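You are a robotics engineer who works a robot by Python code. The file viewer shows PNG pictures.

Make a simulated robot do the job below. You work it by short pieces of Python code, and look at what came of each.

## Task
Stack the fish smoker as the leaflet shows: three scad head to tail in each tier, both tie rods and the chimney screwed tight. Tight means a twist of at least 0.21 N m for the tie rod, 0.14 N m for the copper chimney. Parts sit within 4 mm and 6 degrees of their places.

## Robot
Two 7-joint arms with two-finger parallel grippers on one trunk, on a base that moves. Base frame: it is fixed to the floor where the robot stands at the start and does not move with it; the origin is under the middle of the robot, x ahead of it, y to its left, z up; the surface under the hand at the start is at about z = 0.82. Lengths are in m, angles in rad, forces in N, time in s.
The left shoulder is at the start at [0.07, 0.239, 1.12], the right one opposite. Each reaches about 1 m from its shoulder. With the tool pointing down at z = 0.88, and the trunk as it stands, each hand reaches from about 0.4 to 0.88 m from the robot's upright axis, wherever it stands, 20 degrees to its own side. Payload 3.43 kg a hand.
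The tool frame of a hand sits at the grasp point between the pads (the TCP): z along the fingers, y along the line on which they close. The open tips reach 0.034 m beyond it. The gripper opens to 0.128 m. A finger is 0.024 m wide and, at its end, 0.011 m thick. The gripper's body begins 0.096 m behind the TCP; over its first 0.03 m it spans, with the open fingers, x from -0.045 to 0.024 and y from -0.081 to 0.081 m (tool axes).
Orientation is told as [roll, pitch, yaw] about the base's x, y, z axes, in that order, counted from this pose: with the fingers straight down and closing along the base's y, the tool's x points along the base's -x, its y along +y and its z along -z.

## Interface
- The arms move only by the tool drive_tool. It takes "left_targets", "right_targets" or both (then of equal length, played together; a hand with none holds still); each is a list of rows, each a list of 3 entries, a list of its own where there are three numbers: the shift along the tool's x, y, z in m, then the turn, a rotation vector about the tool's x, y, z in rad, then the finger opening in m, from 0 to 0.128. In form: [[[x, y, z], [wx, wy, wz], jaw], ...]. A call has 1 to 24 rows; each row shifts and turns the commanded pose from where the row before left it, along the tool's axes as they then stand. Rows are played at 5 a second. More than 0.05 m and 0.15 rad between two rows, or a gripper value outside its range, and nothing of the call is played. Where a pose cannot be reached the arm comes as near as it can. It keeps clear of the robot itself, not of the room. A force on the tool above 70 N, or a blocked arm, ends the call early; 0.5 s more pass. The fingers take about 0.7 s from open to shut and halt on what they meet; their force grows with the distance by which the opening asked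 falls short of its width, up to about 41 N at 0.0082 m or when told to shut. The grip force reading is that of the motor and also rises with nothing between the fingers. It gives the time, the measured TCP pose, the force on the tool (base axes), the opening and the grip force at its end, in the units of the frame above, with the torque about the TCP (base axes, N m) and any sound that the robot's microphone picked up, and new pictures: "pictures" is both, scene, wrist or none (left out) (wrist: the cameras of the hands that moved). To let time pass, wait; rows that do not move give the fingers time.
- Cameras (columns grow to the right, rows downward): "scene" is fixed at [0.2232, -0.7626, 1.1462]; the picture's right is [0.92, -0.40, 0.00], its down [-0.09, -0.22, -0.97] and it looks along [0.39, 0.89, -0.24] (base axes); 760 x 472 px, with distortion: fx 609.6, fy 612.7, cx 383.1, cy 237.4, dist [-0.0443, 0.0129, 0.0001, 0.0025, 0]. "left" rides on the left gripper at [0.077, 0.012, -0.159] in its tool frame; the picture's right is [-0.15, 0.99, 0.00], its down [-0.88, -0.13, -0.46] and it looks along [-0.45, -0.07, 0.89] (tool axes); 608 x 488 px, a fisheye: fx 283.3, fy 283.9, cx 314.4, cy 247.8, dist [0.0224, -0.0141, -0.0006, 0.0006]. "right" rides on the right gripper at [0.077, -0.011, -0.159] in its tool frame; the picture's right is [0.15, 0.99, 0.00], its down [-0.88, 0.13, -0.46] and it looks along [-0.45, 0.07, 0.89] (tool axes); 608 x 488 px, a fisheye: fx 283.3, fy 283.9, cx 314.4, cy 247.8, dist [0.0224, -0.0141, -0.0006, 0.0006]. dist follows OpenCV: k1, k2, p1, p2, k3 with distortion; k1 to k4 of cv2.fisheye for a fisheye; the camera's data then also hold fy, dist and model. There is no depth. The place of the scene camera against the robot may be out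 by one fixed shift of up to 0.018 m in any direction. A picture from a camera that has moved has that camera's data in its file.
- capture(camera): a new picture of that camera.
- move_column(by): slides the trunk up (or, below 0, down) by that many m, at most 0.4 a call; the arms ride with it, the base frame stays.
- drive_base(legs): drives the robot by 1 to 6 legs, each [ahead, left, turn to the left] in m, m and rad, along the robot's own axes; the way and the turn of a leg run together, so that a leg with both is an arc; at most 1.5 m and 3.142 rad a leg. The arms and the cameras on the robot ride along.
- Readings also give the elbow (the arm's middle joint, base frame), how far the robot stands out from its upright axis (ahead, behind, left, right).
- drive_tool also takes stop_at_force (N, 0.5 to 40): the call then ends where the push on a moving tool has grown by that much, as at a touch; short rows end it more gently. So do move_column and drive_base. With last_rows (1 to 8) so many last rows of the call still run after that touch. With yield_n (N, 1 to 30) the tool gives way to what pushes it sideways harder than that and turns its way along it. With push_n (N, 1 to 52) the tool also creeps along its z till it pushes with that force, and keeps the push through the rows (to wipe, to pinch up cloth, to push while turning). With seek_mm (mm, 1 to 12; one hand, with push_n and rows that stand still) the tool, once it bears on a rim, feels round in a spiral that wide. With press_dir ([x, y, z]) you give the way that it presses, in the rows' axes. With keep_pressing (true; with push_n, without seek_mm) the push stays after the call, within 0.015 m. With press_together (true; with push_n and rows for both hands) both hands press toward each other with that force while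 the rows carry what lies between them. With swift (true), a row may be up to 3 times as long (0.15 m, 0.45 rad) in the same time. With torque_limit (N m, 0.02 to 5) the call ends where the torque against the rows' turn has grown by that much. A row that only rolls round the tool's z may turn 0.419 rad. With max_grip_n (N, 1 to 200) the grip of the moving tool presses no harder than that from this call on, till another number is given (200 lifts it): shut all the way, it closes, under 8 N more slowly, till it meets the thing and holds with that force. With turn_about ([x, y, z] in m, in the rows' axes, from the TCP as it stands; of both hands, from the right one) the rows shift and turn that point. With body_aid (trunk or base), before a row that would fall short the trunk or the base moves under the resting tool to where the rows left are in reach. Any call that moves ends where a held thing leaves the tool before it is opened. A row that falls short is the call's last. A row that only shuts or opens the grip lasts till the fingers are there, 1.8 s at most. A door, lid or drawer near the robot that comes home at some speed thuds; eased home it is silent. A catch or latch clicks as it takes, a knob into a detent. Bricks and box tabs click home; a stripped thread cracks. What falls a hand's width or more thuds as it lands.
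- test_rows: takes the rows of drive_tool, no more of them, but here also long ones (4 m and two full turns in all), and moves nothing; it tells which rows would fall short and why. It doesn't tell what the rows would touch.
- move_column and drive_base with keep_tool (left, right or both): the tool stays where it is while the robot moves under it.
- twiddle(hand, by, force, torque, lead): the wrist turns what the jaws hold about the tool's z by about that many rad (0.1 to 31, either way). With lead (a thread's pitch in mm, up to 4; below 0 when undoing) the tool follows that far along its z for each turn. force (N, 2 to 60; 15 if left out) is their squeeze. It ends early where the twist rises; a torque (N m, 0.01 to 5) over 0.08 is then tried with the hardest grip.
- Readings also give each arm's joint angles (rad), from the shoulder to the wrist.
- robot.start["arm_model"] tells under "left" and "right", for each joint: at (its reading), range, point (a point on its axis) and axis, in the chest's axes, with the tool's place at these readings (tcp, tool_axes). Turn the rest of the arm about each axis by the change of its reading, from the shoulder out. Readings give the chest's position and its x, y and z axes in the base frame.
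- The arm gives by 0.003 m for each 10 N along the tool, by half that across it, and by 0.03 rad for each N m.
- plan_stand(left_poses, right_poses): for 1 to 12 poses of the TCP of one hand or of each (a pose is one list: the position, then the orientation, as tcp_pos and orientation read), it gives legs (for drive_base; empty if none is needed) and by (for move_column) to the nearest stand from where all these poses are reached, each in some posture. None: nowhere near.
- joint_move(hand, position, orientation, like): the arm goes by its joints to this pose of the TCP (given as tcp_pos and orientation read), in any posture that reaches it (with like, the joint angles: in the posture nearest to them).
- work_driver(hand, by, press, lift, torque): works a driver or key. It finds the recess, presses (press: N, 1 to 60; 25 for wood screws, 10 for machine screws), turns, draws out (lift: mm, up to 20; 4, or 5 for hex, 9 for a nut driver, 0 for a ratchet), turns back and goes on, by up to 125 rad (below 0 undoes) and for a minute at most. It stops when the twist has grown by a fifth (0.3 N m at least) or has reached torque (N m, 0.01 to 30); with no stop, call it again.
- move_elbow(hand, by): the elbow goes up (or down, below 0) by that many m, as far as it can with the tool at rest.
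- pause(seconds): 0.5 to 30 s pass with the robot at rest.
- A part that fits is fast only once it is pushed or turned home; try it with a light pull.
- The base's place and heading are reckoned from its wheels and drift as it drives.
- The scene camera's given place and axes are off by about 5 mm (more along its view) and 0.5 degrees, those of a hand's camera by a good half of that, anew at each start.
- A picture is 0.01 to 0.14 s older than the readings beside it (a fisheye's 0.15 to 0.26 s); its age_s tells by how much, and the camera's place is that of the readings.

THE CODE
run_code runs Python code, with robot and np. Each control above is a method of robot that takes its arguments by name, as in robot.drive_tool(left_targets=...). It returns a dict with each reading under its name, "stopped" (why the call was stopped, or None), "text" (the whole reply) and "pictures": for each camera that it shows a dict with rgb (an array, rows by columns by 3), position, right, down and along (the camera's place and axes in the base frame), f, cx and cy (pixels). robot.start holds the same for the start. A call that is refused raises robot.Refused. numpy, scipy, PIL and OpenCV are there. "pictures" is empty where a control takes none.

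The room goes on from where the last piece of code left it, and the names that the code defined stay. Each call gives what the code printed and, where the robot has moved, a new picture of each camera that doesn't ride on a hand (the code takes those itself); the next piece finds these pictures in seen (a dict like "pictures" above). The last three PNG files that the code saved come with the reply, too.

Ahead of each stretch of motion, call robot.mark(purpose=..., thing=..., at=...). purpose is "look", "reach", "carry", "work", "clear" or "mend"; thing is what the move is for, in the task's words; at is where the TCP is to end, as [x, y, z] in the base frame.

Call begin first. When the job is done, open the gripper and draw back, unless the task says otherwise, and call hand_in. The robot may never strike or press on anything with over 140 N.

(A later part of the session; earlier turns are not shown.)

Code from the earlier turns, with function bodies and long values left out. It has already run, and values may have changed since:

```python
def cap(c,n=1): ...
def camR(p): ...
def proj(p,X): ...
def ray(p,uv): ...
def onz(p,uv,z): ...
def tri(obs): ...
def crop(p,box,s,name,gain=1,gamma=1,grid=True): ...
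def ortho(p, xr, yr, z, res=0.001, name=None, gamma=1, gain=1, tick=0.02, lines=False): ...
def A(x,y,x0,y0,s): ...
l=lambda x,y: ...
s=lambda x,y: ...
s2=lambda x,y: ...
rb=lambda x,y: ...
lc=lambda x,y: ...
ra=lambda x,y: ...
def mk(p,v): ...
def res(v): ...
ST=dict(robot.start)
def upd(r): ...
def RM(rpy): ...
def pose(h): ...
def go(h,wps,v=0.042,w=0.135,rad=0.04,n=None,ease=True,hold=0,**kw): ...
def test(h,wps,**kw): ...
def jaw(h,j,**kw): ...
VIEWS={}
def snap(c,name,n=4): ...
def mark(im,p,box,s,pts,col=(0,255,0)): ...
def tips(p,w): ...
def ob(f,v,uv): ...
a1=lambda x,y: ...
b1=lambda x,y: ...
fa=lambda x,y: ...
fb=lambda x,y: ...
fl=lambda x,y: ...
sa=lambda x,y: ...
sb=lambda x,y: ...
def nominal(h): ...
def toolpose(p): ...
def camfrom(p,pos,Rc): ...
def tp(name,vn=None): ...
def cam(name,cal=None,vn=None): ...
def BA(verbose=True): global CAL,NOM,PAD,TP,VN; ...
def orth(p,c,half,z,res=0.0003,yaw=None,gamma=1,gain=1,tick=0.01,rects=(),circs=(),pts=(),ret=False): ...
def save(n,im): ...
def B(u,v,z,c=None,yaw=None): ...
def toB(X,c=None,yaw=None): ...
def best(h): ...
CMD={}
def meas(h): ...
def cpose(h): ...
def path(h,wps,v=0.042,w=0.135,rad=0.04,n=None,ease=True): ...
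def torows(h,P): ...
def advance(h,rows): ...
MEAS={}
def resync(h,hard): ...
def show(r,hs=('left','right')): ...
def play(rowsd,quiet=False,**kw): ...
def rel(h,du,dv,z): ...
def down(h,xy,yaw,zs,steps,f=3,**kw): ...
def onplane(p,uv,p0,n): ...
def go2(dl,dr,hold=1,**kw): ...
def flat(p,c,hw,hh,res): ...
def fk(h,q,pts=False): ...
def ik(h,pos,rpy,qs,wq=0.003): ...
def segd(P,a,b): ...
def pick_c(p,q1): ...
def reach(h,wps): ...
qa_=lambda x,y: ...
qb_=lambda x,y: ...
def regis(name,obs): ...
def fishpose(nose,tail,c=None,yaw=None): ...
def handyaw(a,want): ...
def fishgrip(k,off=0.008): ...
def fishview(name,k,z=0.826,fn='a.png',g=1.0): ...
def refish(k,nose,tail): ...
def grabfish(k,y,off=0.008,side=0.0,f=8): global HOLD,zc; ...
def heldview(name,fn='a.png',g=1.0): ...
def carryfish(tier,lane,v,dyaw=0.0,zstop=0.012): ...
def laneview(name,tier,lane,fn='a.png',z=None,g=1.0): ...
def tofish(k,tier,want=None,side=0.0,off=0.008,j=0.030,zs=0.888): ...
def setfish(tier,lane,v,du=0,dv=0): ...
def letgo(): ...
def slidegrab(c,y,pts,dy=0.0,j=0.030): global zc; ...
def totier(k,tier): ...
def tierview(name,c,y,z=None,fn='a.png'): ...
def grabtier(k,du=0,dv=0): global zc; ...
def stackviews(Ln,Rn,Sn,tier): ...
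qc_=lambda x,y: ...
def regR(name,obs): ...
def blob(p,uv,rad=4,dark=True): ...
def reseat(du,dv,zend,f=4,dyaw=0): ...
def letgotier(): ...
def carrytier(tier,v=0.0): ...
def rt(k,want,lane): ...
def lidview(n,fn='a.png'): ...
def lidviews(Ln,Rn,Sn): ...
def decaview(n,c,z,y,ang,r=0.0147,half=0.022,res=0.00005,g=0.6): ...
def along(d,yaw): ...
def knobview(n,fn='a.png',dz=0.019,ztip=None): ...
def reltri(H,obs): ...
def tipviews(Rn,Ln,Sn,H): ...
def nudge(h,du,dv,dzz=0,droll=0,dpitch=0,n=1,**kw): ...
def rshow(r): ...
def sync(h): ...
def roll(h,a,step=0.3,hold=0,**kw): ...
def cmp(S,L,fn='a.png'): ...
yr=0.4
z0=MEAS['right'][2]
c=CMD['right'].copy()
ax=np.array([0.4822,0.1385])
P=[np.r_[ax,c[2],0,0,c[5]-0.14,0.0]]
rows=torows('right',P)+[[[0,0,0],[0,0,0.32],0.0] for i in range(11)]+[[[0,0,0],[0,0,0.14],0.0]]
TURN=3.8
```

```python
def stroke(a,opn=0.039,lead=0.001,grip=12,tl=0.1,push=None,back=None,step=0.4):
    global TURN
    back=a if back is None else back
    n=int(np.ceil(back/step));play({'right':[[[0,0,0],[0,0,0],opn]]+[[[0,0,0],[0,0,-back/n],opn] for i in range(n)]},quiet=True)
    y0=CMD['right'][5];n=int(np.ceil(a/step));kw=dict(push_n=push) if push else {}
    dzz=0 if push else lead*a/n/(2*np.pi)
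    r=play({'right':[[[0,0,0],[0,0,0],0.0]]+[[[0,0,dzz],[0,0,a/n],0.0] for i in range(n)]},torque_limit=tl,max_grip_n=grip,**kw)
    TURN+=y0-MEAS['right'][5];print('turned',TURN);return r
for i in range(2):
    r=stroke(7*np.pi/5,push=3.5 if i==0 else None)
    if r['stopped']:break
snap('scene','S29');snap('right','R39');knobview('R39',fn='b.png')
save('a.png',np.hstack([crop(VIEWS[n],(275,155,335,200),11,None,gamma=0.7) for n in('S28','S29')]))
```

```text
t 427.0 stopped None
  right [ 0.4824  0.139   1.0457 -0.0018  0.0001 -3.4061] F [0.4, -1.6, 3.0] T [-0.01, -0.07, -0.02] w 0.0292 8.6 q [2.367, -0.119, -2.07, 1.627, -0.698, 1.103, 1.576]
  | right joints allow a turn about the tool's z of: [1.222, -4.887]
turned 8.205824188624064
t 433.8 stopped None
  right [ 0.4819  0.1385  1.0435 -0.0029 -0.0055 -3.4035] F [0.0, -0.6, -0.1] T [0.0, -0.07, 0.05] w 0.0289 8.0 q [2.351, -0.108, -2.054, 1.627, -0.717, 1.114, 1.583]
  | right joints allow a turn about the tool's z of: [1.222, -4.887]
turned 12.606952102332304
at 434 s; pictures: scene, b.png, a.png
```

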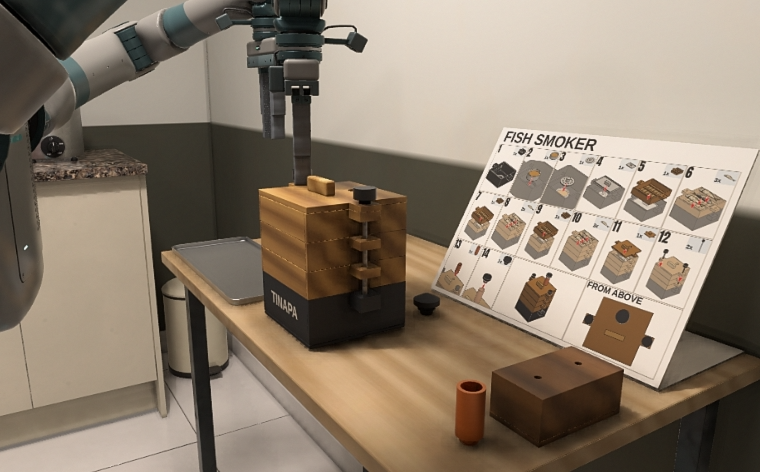

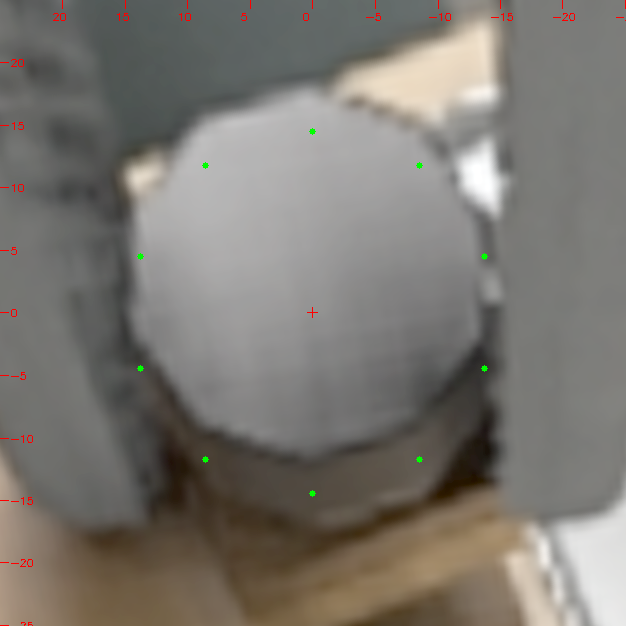

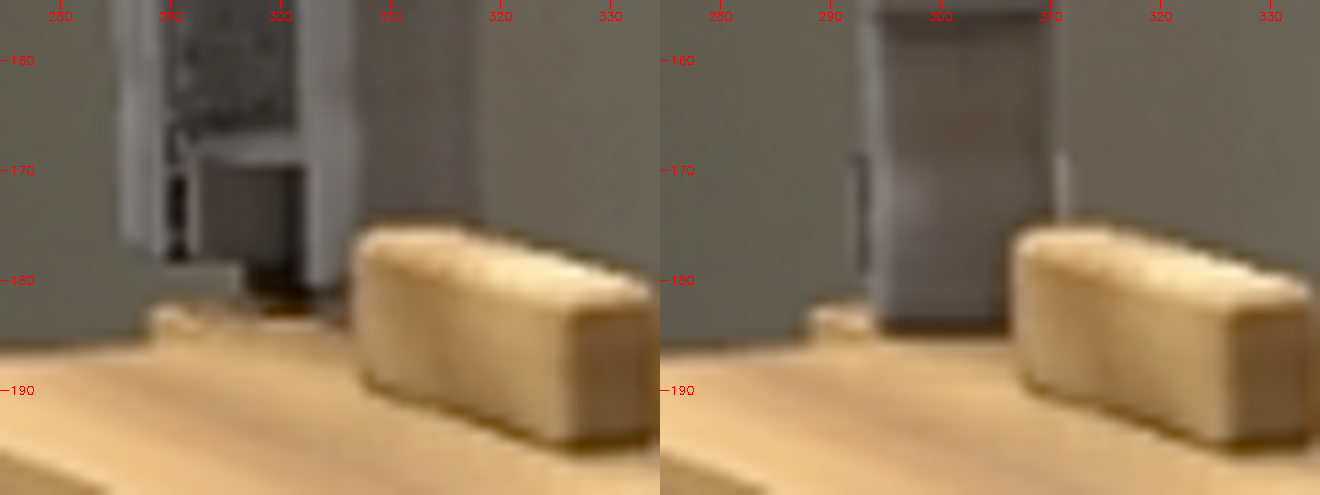

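```python
for n,uv,z in(('R38',(-0.0004,0.0),1.030),('R39',(0.0033,0.0002),1.029)):
    pos,R=tp(n);y=np.arctan2(-R[1,0],-R[0,0]);c=pos+0.019*R[:,2];px=proj(cam(n),B(uv[0],uv[1],c[2],c,y));print(n,pos,onz(cam(n),px,z))
print(CMD['right'])
```

```text
R38 [0.4807 0.1394 1.0493] [0.481  0.1394 1.03  ]
R39 [0.4819 0.1385 1.0435] [0.4806 0.1391 1.029 ]
[ 0.4819  0.1387  1.044  -0.0014 -0.0015 -3.4018]
at 434 s; pictures: none, as the robot has not moved
```

```python
def stroke(a,at,opn=0.039,lead=0.001,grip=14,tl=0.1,back=None,step=0.4):
    global TURN
    back=a if back is None else back
    c=CMD['right'].copy()
    n=int(np.ceil((back-0.12)/step))
    rows=[[[0,0,0],[0,0,0],opn]]+torows('right',[np.r_[at,0,0,c[5]+0.12,opn]])+[[[0,0,0],[0,0,-(back-0.12)/n],opn] for i in range(n)]
    play({'right':rows},quiet=True)
    y0=CMD['right'][5];n=int(np.ceil(a/step));dzz=lead*a/n/(2*np.pi)
    r=play({'right':[[[0,0,0],[0,0,0],0.0]]+[[[0,0,dzz],[0,0,a/n],0.0] for i in range(n)]},torque_limit=tl,max_grip_n=grip)
    TURN+=y0-MEAS['right'][5];print('turned',TURN);return r
for i,(a,z) in enumerate(((4.398,1.0475),(4.398,1.047),(3.1,1.0465))):
    r=stroke(a,[0.4813,0.1388,z],back=4.398)
    if r['stopped']:break
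snap('scene','S30');snap('left','L64');snap('right','R40');knobview('R40',fn='b.png')
cmp(('S28','S30'),('L63','L64'))
```

```text
t 440.9 stopped None
  right [ 0.4823  0.1386  1.0449 -0.0026 -0.0035 -3.4042] F [3.3, -1.6, -0.3] T [0.08, -0.06, 0.02] w 0.0288 10.8 q [2.353, -0.108, -2.049, 1.627, -0.721, 1.119, 1.592]
  | right joints allow a turn about the tool's z of: [1.396, -4.887]
turned 17.00885620867708
t 448.1 stopped None
  right [ 0.481   0.1387  1.0461 -0.0015  0.0026 -3.405 ] F [3.5, 0.9, 0.2] T [0.09, -0.01, 0.01] w 0.029 12.2 q [2.342, -0.101, -2.03, 1.628, -0.745, 1.131, 1.611]
  | right joints allow a turn about the tool's z of: [1.396, -4.887]
turned 21.411435087535533
t 455.3 stopped stopped in row 9 (right hand): the torque grew by the amount asked; the commanded pose is now the measured one
  right [ 0.4813  0.1392  1.0448 -0.0015 -0.0001 -1.8882] F [2.9, -1.4, 1.2] T [-0.05, 0.03, -0.07] w 0.029 11.9 q [2.112, -0.028, -1.761, 1.627, -1.031, 1.363, 0.291]
  | right joints allow a turn about the tool's z of: [2.967, -3.316]
  | stopped in row 9 (right hand): the torque grew by the amount asked; the commanded pose is now the measured one
turned 24.295144489365146
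at 455 s; pictures: scene, b.png, a.png
```

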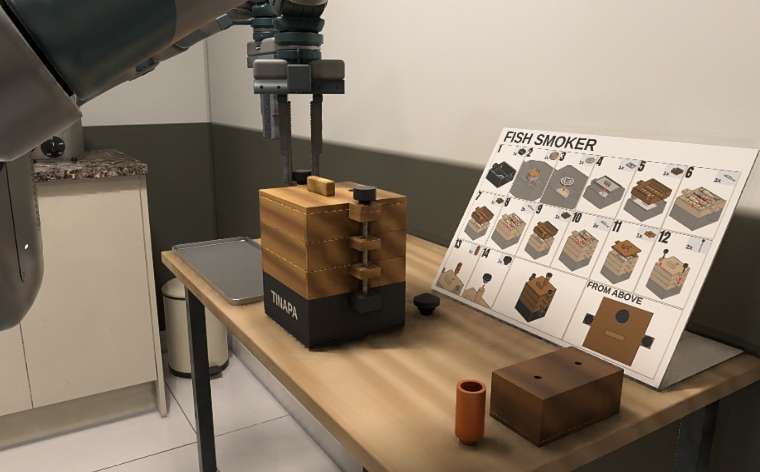

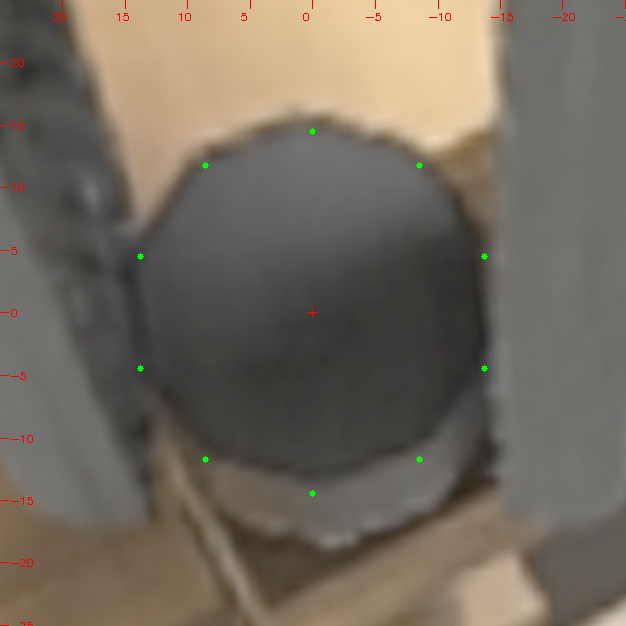

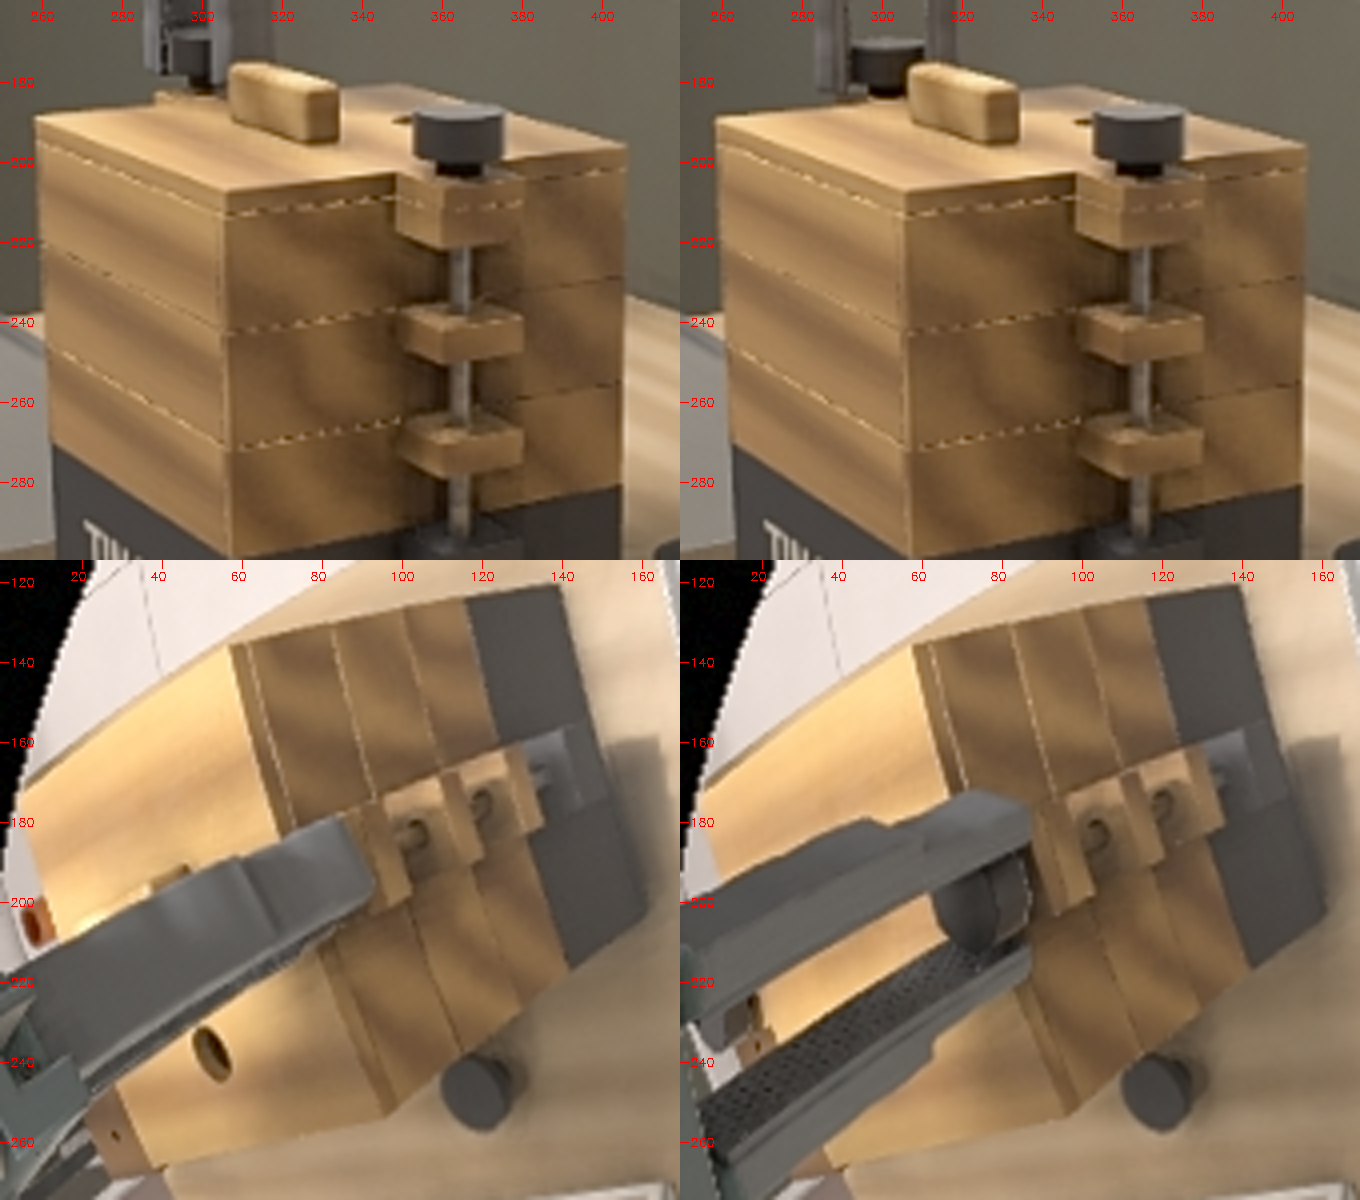

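```python
def tighten(tl,n=24,step=0.08,lead=0.001,first=True):
    global TURN
    y0=MEAS['right'][5];print('start T',ST['right_torque'])
    r=play({'right':[[[0,0,lead*step/(2*np.pi)],[0,0,step],0.0] for i in range(n)]},torque_limit=tl,max_grip_n=200)
    TURN+=y0-MEAS['right'][5];print('by',y0-MEAS['right'][5],'turned',TURN);return r
jaw('right',0.0,max_grip_n=200)
r=tighten(0.26)
snap('scene','S31');snap('left','L65');snap('right','R41');knobview('R41',fn='b.png')
cmp(('S30','S31'),('L64','L65'))
```

```text
t 455.9 stopped None
  right [ 0.4812  0.1393  1.0448 -0.0031 -0.0002 -1.8845] F [1.11, -0.19, 0.25] T [0.06, -0.04, 0.04] w 0.0285 39.6 q [2.112, -0.026, -1.759, 1.627, -1.033, 1.363, 0.288]
  | right joints allow a turn about the tool's z of: [2.967, -3.316]
start T [0.06, -0.04, 0.04]
t 461.2 stopped None
  right [ 0.4821  0.1391  1.0443 -0.002  -0.0014 -3.7967] F [2.1, 0.4, 0.2] T [0.06, 0.01, 0.18] w 0.0285 40.1 q [2.384, -0.124, -2.087, 1.63, -0.674, 1.087, 1.948]
  | right joints allow a turn about the tool's z of: [1.047, -5.236]
by 1.91222046153778 turned 26.207364950902928
at 461 s; pictures: scene, b.png, a.png
```

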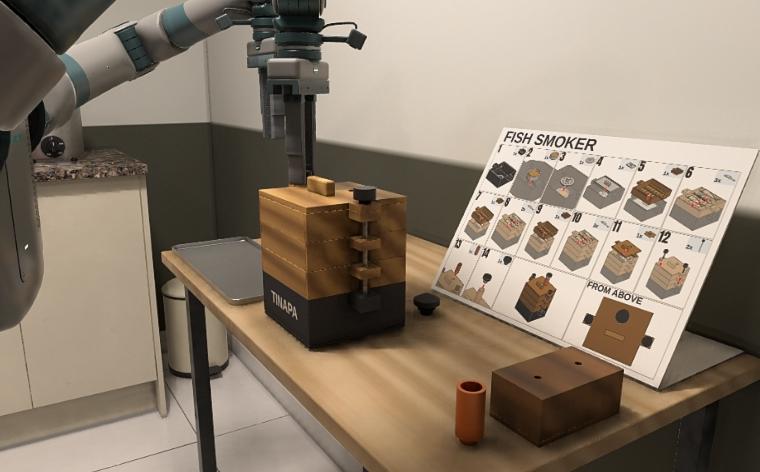

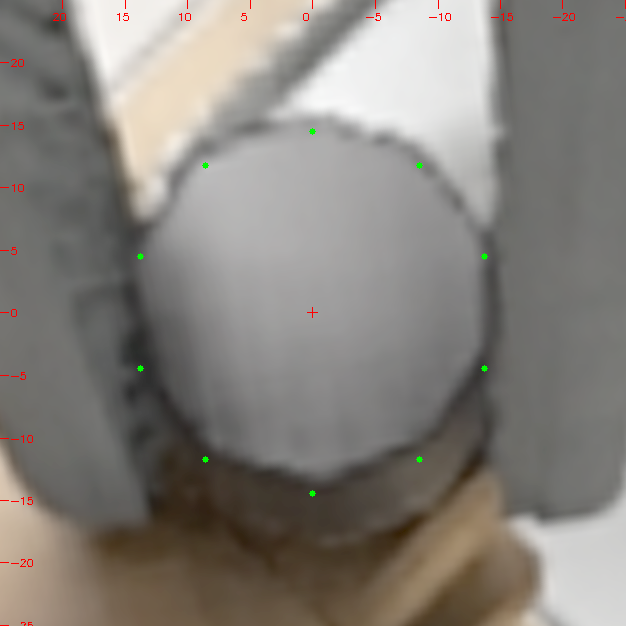

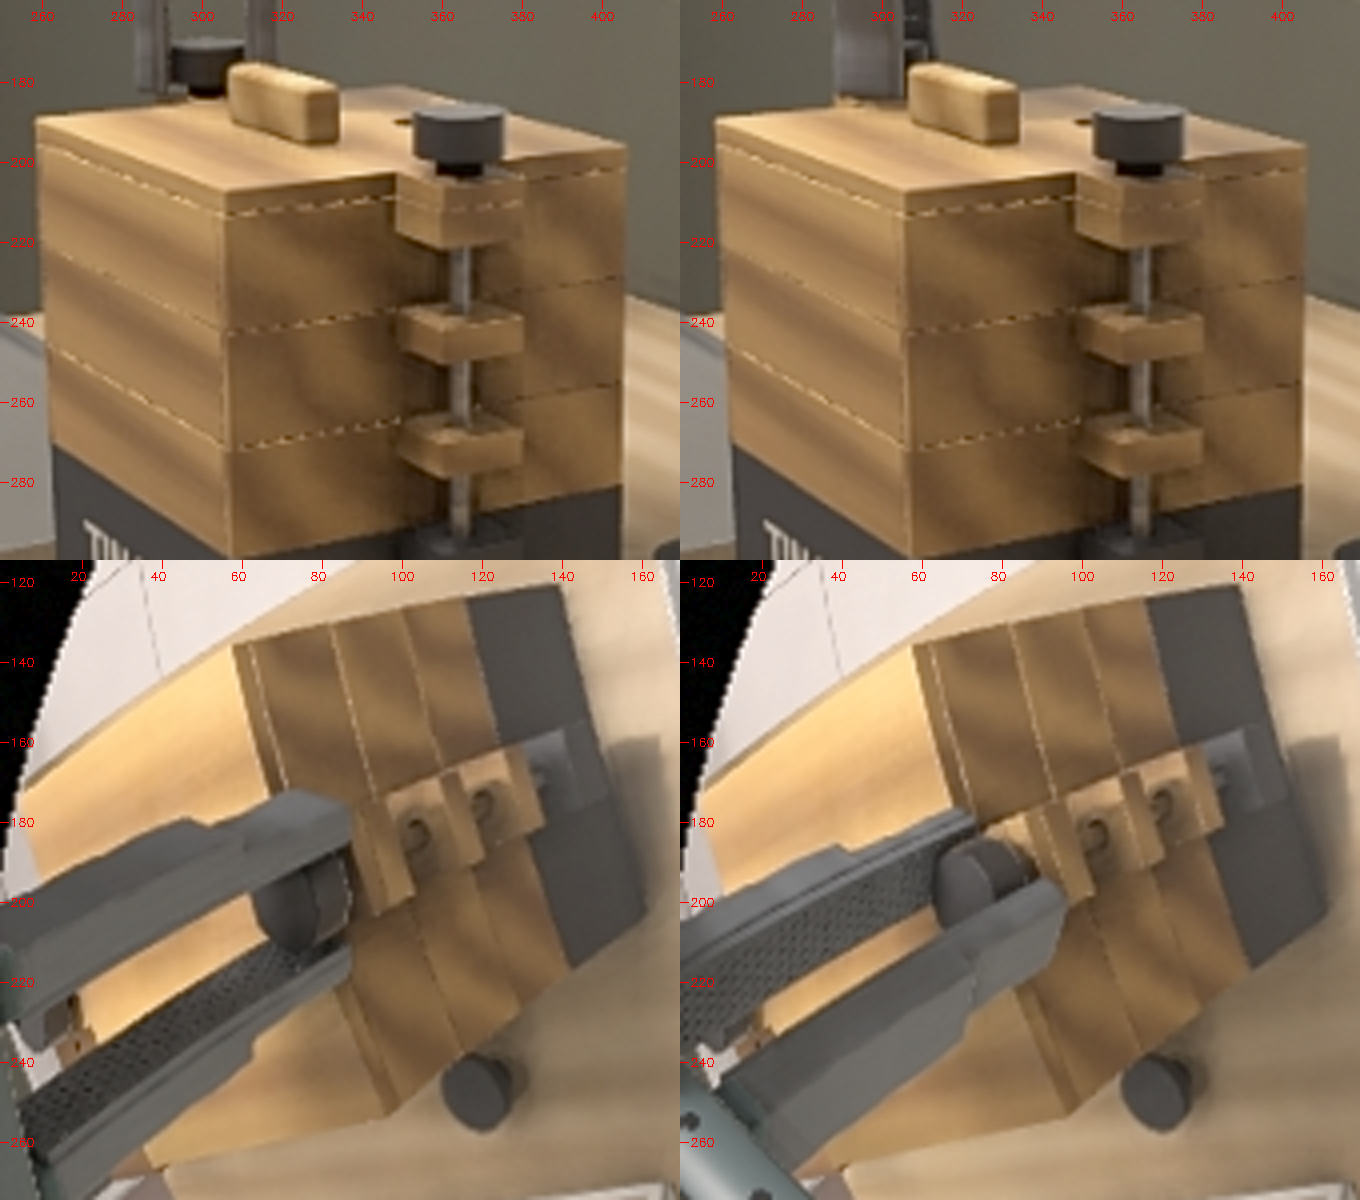

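```python
def regrip(back,at,opn=0.039,step=0.4):
    c=CMD['right'].copy();n=int(np.ceil((back-0.12)/step))
    rows=[[[0,0,0],[0,0,0],opn]]+torows('right',[np.r_[at,0,0,c[5]+0.12,opn]])+[[[0,0,0],[0,0,-(back-0.12)/n],opn] for i in range(n)]
    play({'right':rows},quiet=True);return jaw('right',0.0,max_grip_n=200)
regrip(4*np.pi/5,[0.4815,0.139,1.0455])
r=tighten(0.33)
snap('scene','S32');snap('left','L66');snap('right','R42');knobview('R42',fn='b.png')
cmp(('S30','S32'),('L64','L66'))
```

```text
t 464.2 stopped None
  right [ 0.4819  0.1379  1.0464  0.0003  0.0009 -1.2891] F [-0.78, -0.22, 0.19] T [0.05, -0.12, -0.02] w 0.0285 41.1 q [2.039, -0.016, -1.674, 1.627, -1.11, 1.445, -0.262]
  | right joints allow a turn about the tool's z of: [3.665, -2.793]
start T [0.05, -0.12, -0.02]
t 468.4 stopped stopped in row 15 (right hand): the torque grew by the amount asked; the commanded pose is now the measured one
  right [ 0.4819  0.1399  1.0465 -0.0024 -0.0035 -2.3179] F [-2.4, 0.9, -0.2] T [0.05, 0.09, -0.18] w 0.0286 41.0 q [2.162, -0.04, -1.82, 1.618, -0.972, 1.314, 0.679]
  | right joints allow a turn about the tool's z of: [2.618, -3.84]
  | stopped in row 15 (right hand): the torque grew by the amount asked; the commanded pose is now the measured one
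by 1.0287925661577653 turned 27.236157517060693
at 468 s; pictures: scene, b.png, a.png
```

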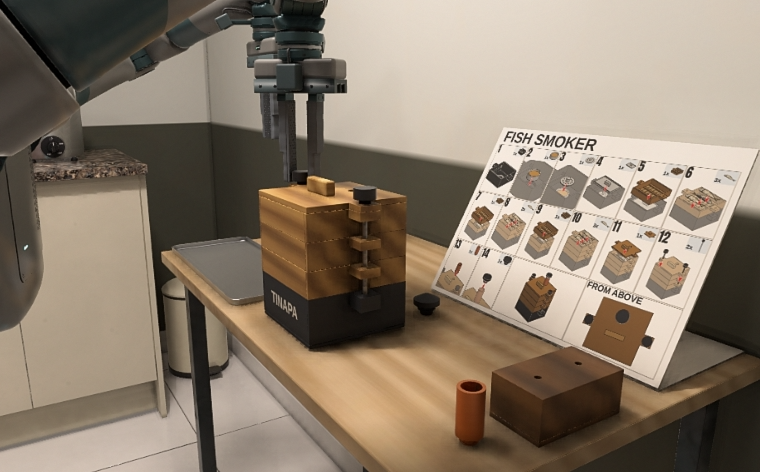

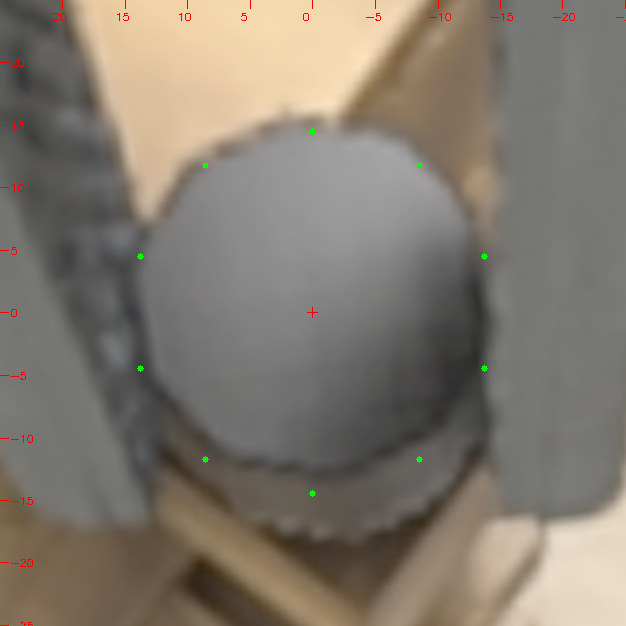

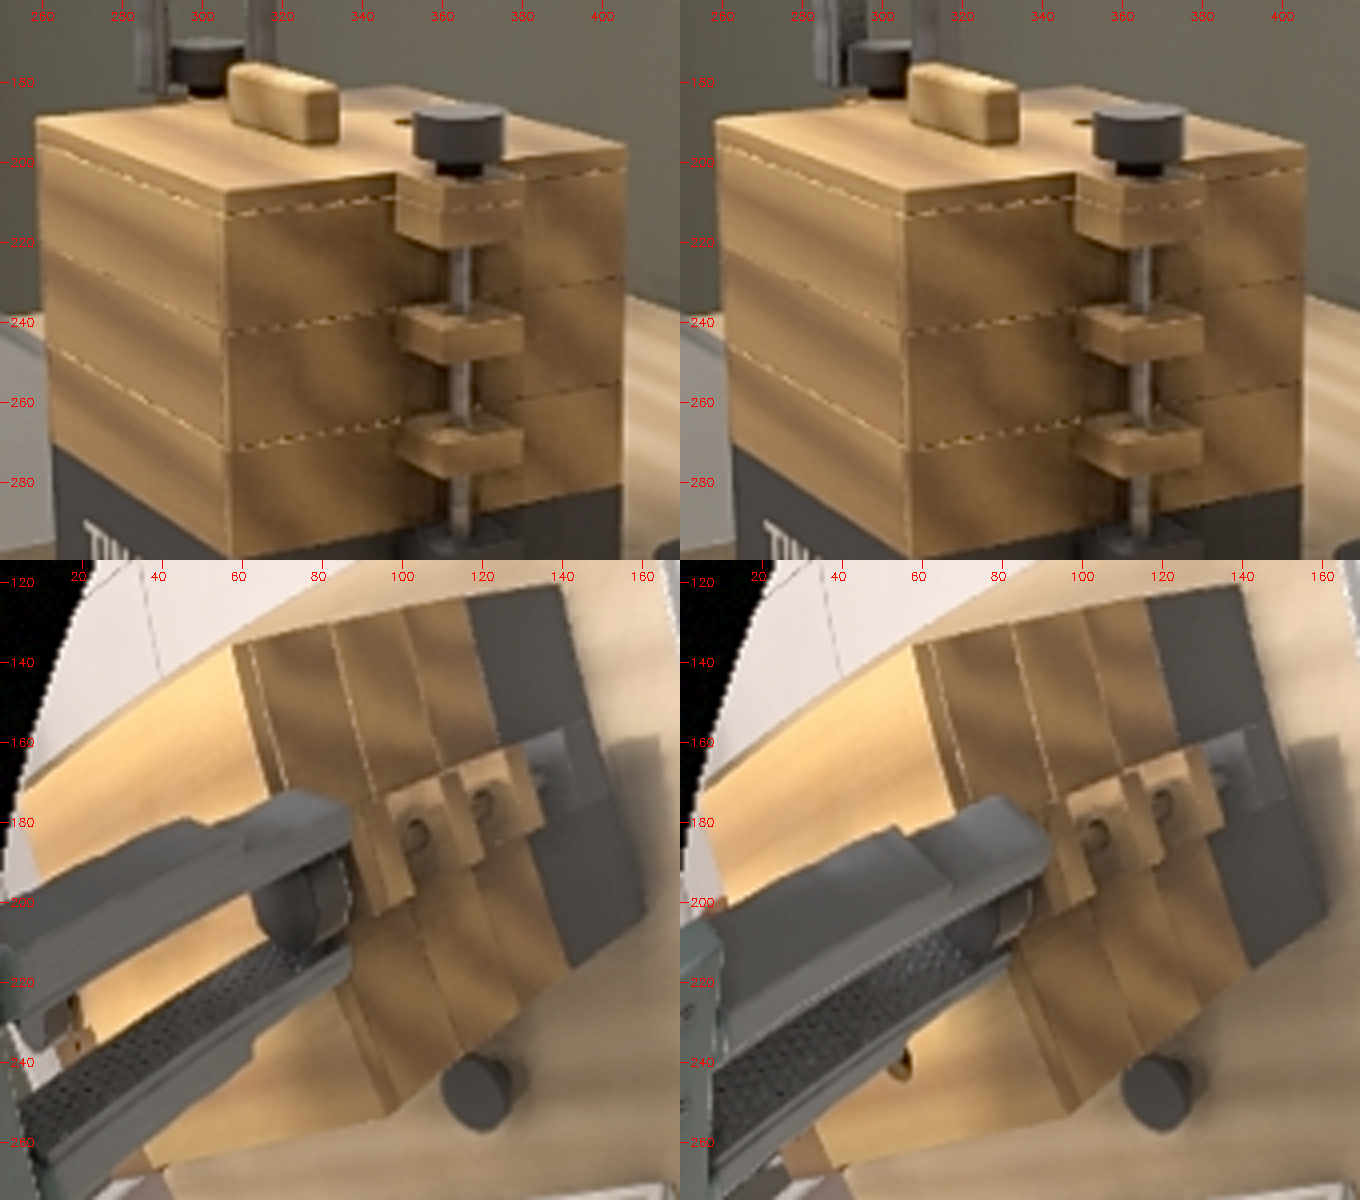

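```python
r=tighten(0.62,n=10,step=0.07)
snap('scene','S33');snap('left','L67');cmp(('S30','S33'),('L64','L67'))
```

```text
start T [0.05, 0.09, -0.18]
t 470.5 stopped stopped in row 6 (right hand): the torque grew by the amount asked; the commanded pose is now the measured one
  right [ 0.4823  0.1397  1.0464 -0.0005 -0.0014 -2.6549] F [-2.0, 0.1, -0.3] T [0.16, 0.06, -0.22] w 0.0285 41.1 q [2.206, -0.051, -1.871, 1.623, -0.923, 1.267, 0.986]
  | right joints allow a turn about the tool's z of: [2.269, -4.189]
  | stopped in row 6 (right hand): the torque grew by the amount asked; the commanded pose is now the measured one
by 0.33698915690905196 turned 27.573146673969745
at 471 s; pictures: scene, a.png
```

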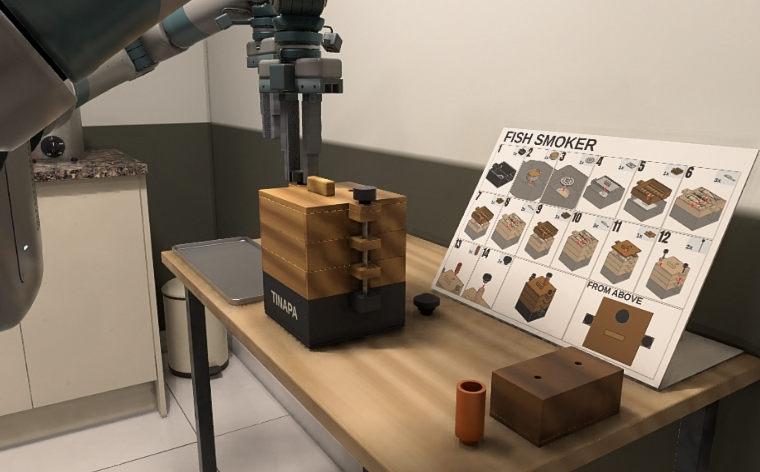

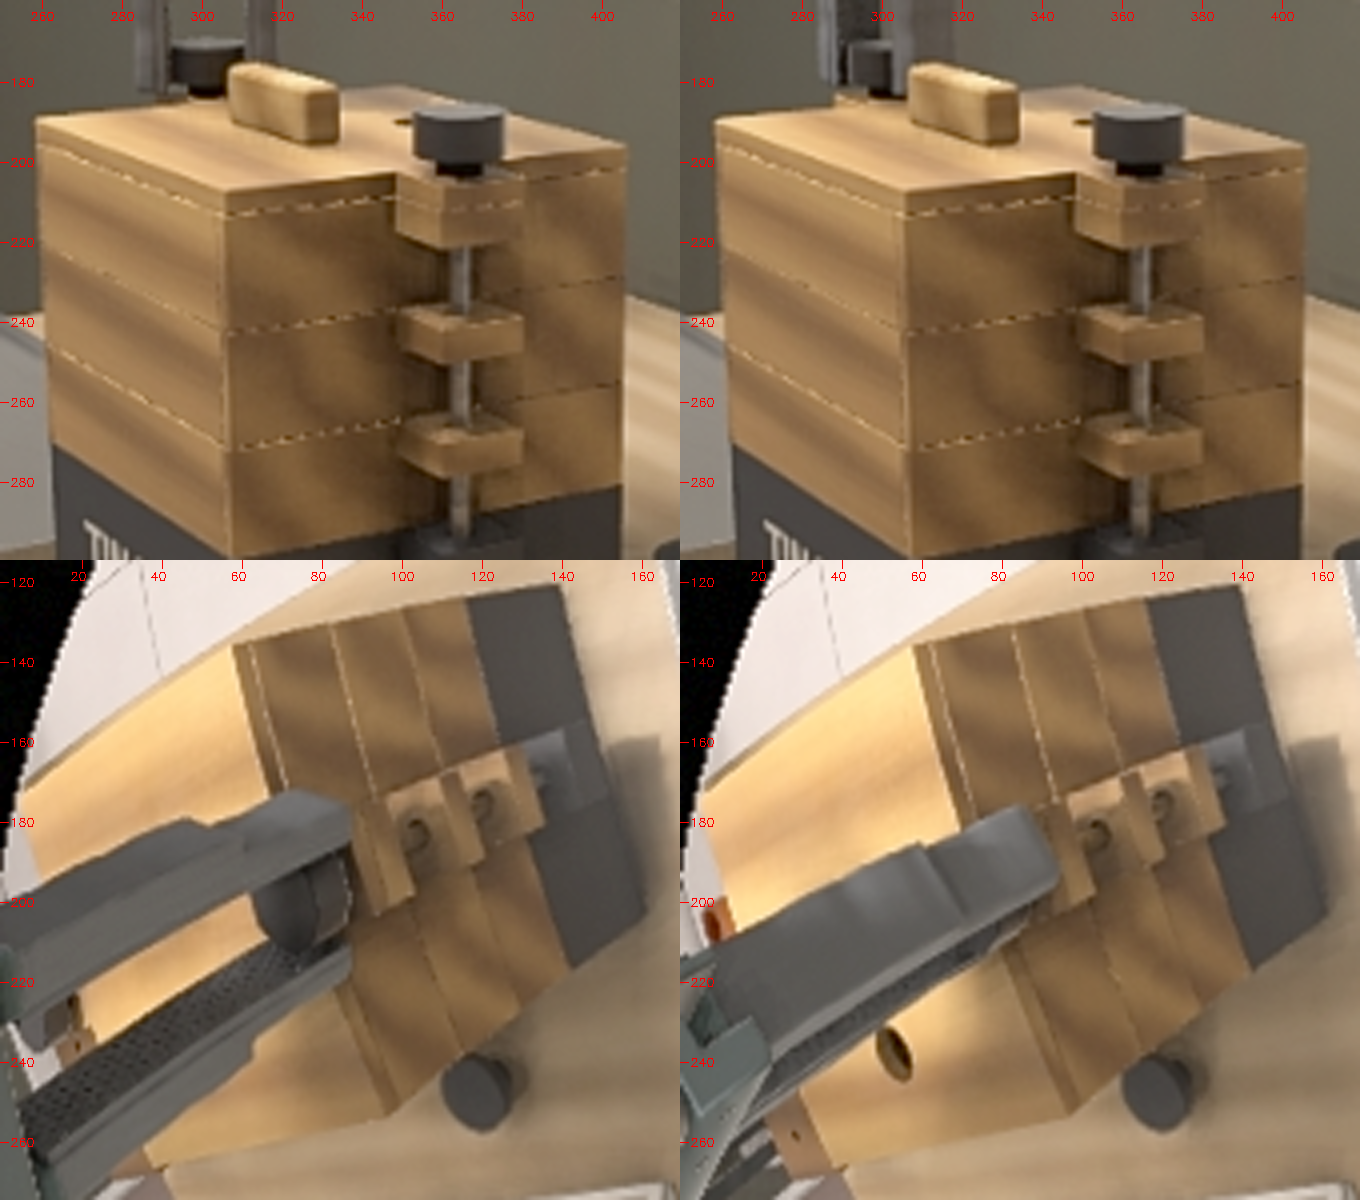

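```python
r=roll('right',0.08,0.04,hold=1)
```

```text
!! off by [-0.0011 -0.0007 -0.0004 -0.0004 -0.0001  0.0393]
t 471.3 stopped None
  right [ 0.4812  0.139   1.046  -0.0008 -0.0016 -2.6956] F [1.9, 0.0, 0.2] T [0.02, 0.0, 0.6] w 0.0286 40.9 q [2.211, -0.051, -1.876, 1.627, -0.916, 1.262, 1.023]
  | right joints allow a turn about the tool's z of: [2.269, -4.189]
at 471 s; pictures: scene
```

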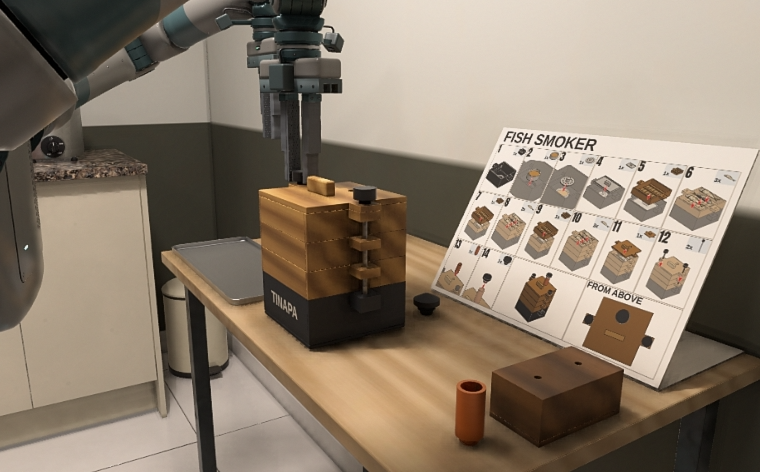

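```python
robot.mark(purpose='clear',thing='tie rod',at=[0.4815,0.139,1.075])
jaw('right',0.040,quiet=True)
p=CMD['right'][:3].copy();y0=CMD['right'][5];KR=np.array([0.5104,-0.0430,1.046]);yk=1.1584-np.pi/5
robot.mark(purpose='reach',thing='tie rod',at=KR.tolist())
c=CMD['right'].copy()
r=play({'right':torows('right',[np.r_[p[0],p[1],p[2]+0.008,0,0,y0+0.05,0.040]])+[]},quiet=True) if False else None
wp=[([p[0],p[1],1.082],y0+0.12*(yk-y0),None),([KR[0],KR[1],1.082],yk-0.1*(yk-y0),None),(KR,yk,None)]
P=path('right',wp,v=0.03,w=0.3,rad=0.014)
for q in P:q[3:5]=0
P[0][5]=min(P[0][5],y0+0.12)
rows=torows('right',P);print(np.round([x[1][2] for x in rows],2),np.round([q[2] for q in P],3));print(robot.test_rows(right_targets=rows)['text'])
r=play({'right':rows})
snap('right','R43');knobview('R43')
```

```text
[-0.12 -0.31 -0.28 -0.28 -0.28 -0.28 -0.28 -0.28 -0.28 -0.28 -0.28 -0.21 -0.1 ] [1.06  1.08  1.082 1.082 1.082 1.082 1.082 1.082 1.082 1.082 1.077 1.057 1.046]
every row is in reach
Traceback (most recent call last):
  File "code140", line 12, in <module>
    r=play({'right':rows})
  File "code17", line 69, in play
    r=upd(robot.drive_tool(**{h+'_targets':x[i:i+24] for h,x in rowsd.items()},**kw))
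          ~~~~~~~~~~~~~~~~^^^^^^^^^^^^^^^^^^^^^^^^^^^^^^^^^^^^^^^^^^^^^^^^^^^^^^^^^^
Refused: row 2 steps farther than a row can; nothing moved
at 472 s; pictures: scene
```

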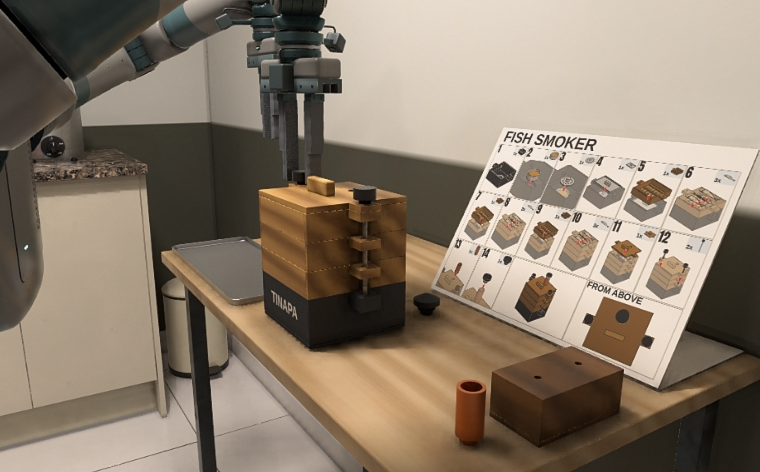

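```python
wp=[([p[0],p[1],1.080],y0+0.14*(yk-y0),None),([KR[0],KR[1],1.080],yk-0.14*(yk-y0),None),(KR,yk,None)]
reach('right',wp)
r=go('right',wp,w=0.14,rad=0.012)
snap('right','R43');knobview('R43')
```

```text
t 478.1 stopped None
  right [ 0.5086 -0.043   1.0462 -0.0005  0.0002  0.5127] F [-0.2, -0.5, 0.4] T [0.0, -0.02, -0.02] w 0.0402 0.0 q [1.817, 0.396, -1.421, 1.902, -1.278, 1.721, -2.108]
  | right joints allow a turn about the tool's z of: [5.76, -0.873]
at 478 s; pictures: scene, a.png
```

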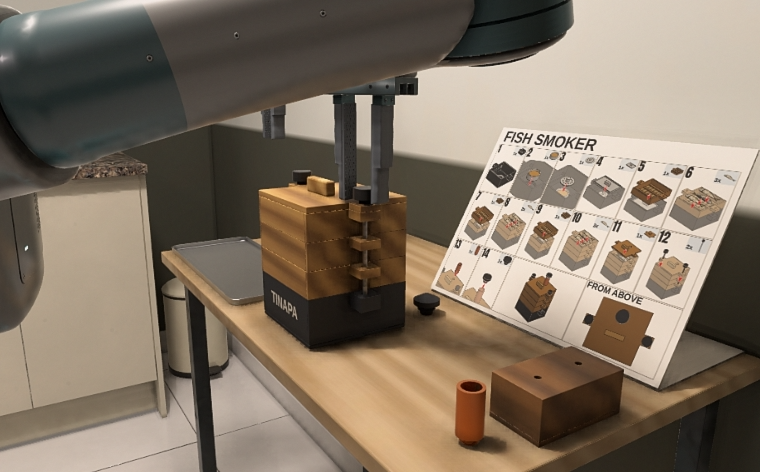

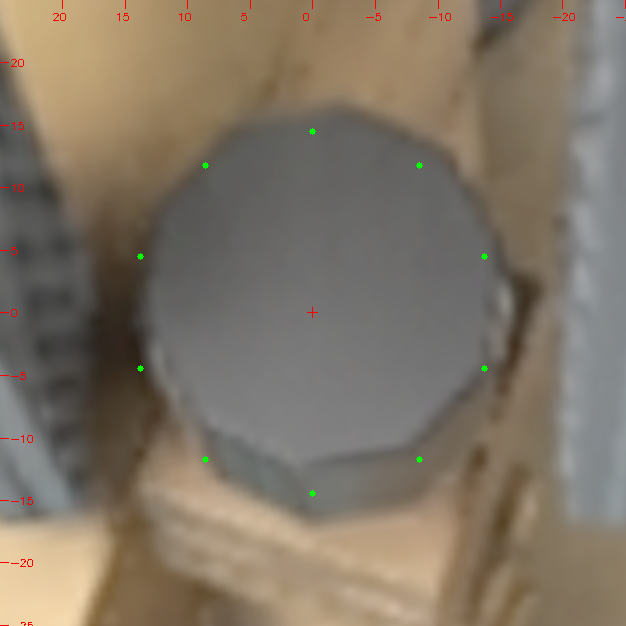

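```python
robot.mark(purpose='work',thing='tie rod',at=[0.5105,-0.043,1.0455])
m=MEAS['right'];t=B(0.0019,-0.0007,1.046,m[:3],m[5]);print(t)
play({'right':torows('right',[np.r_[t,0,0,0.405,0.040]])},quiet=True)
jaw('right',0.0,max_grip_n=200)
TURN=0
r=tighten(0.42,n=20,step=0.145)
snap('right','R44');knobview('R44')
```

```text
[ 0.5106 -0.0427  1.046 ]
t 479.7 stopped None
  right [ 0.509  -0.0436  1.0448 -0.0004 -0.0026  0.3947] F [-0.39, -0.27, -0.01] T [0.01, 0.0, -0.06] w 0.0285 40.8 q [1.824, 0.398, -1.431, 1.904, -1.274, 1.712, -1.995]
  | right joints allow a turn about the tool's z of: [5.76, -1.047]
start T [0.01, 0.0, -0.06]
t 484.2 stopped None
  right [ 0.5105 -0.0417  1.0449  0.0028  0.0058 -2.4977] F [6.8, 0.8, -0.7] T [-0.04, -0.09, 0.26] w 0.0285 41.4 q [2.107, 0.387, -1.792, 1.906, -1.114, 1.41, 0.782]
  | right joints allow a turn about the tool's z of: [2.793, -3.84]
by 2.892424272601898 turned 2.892424272601898
at 484 s; pictures: scene, a.png
```

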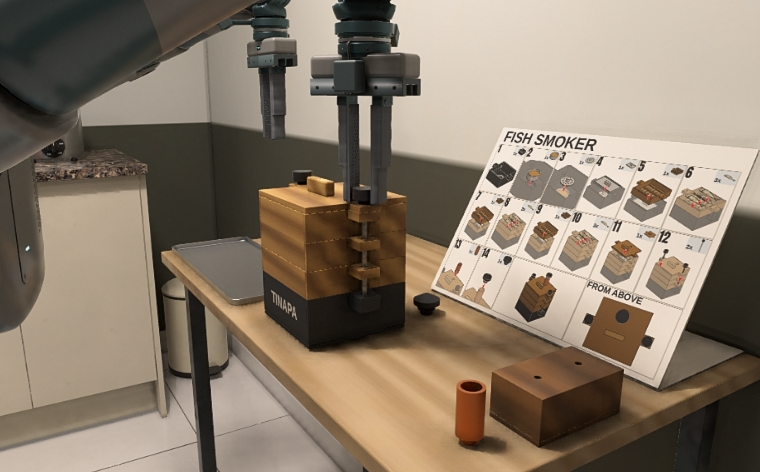

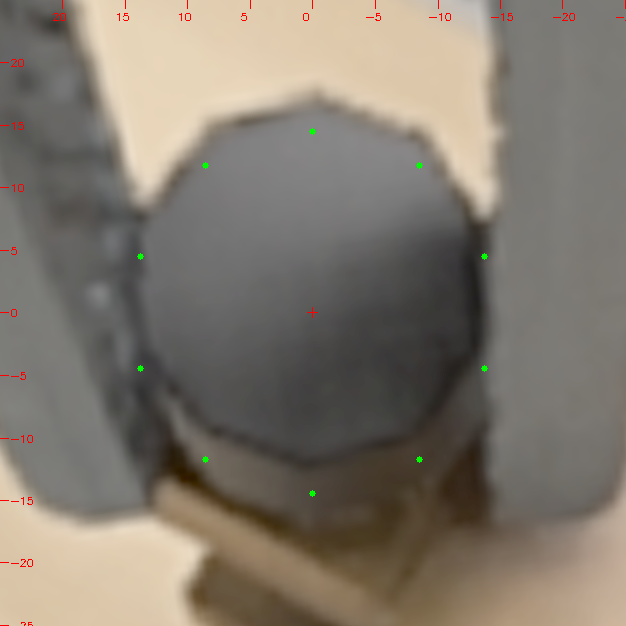

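```python
c=CMD['right'].copy();y0=MEAS['right'][5];c0=np.r_[MEAS['right'][:3],c[3:]]
P=[np.r_[c[0]+0.0005*(i+1),c[1]+0.0001*(i+1),c[2],c[3],c[4],c[5]-0.08*(i+1),0.0] for i in range(3)]
rows=torows('right',P)+[[[0,0,0],[0,0,0.025],0.0] for i in range(21)]
r=play({'right':rows},torque_limit=0.22);TURN+=y0-MEAS['right'][5];print(TURN)
snap('scene','S34');snap('left','L68');cmp(('S30','S34'),('L62','L68'))
```

```text
t 487.2 stopped stopped in row 13 (right hand): the torque grew by the amount asked; the commanded pose is now the measured one
  right [ 0.5106 -0.0422  1.0451 -0.001   0.0041 -2.9378] F [1.2, 0.3, 0.7] T [-0.06, 0.0, -0.16] w 0.0285 41.2 q [2.155, 0.374, -1.862, 1.901, -1.075, 1.356, 1.187]
  | right joints allow a turn about the tool's z of: [2.443, -4.363]
  | stopped in row 13 (right hand): the torque grew by the amount asked; the commanded pose is now the measured one
3.3324811369585596
at 487 s; pictures: scene, a.png
```

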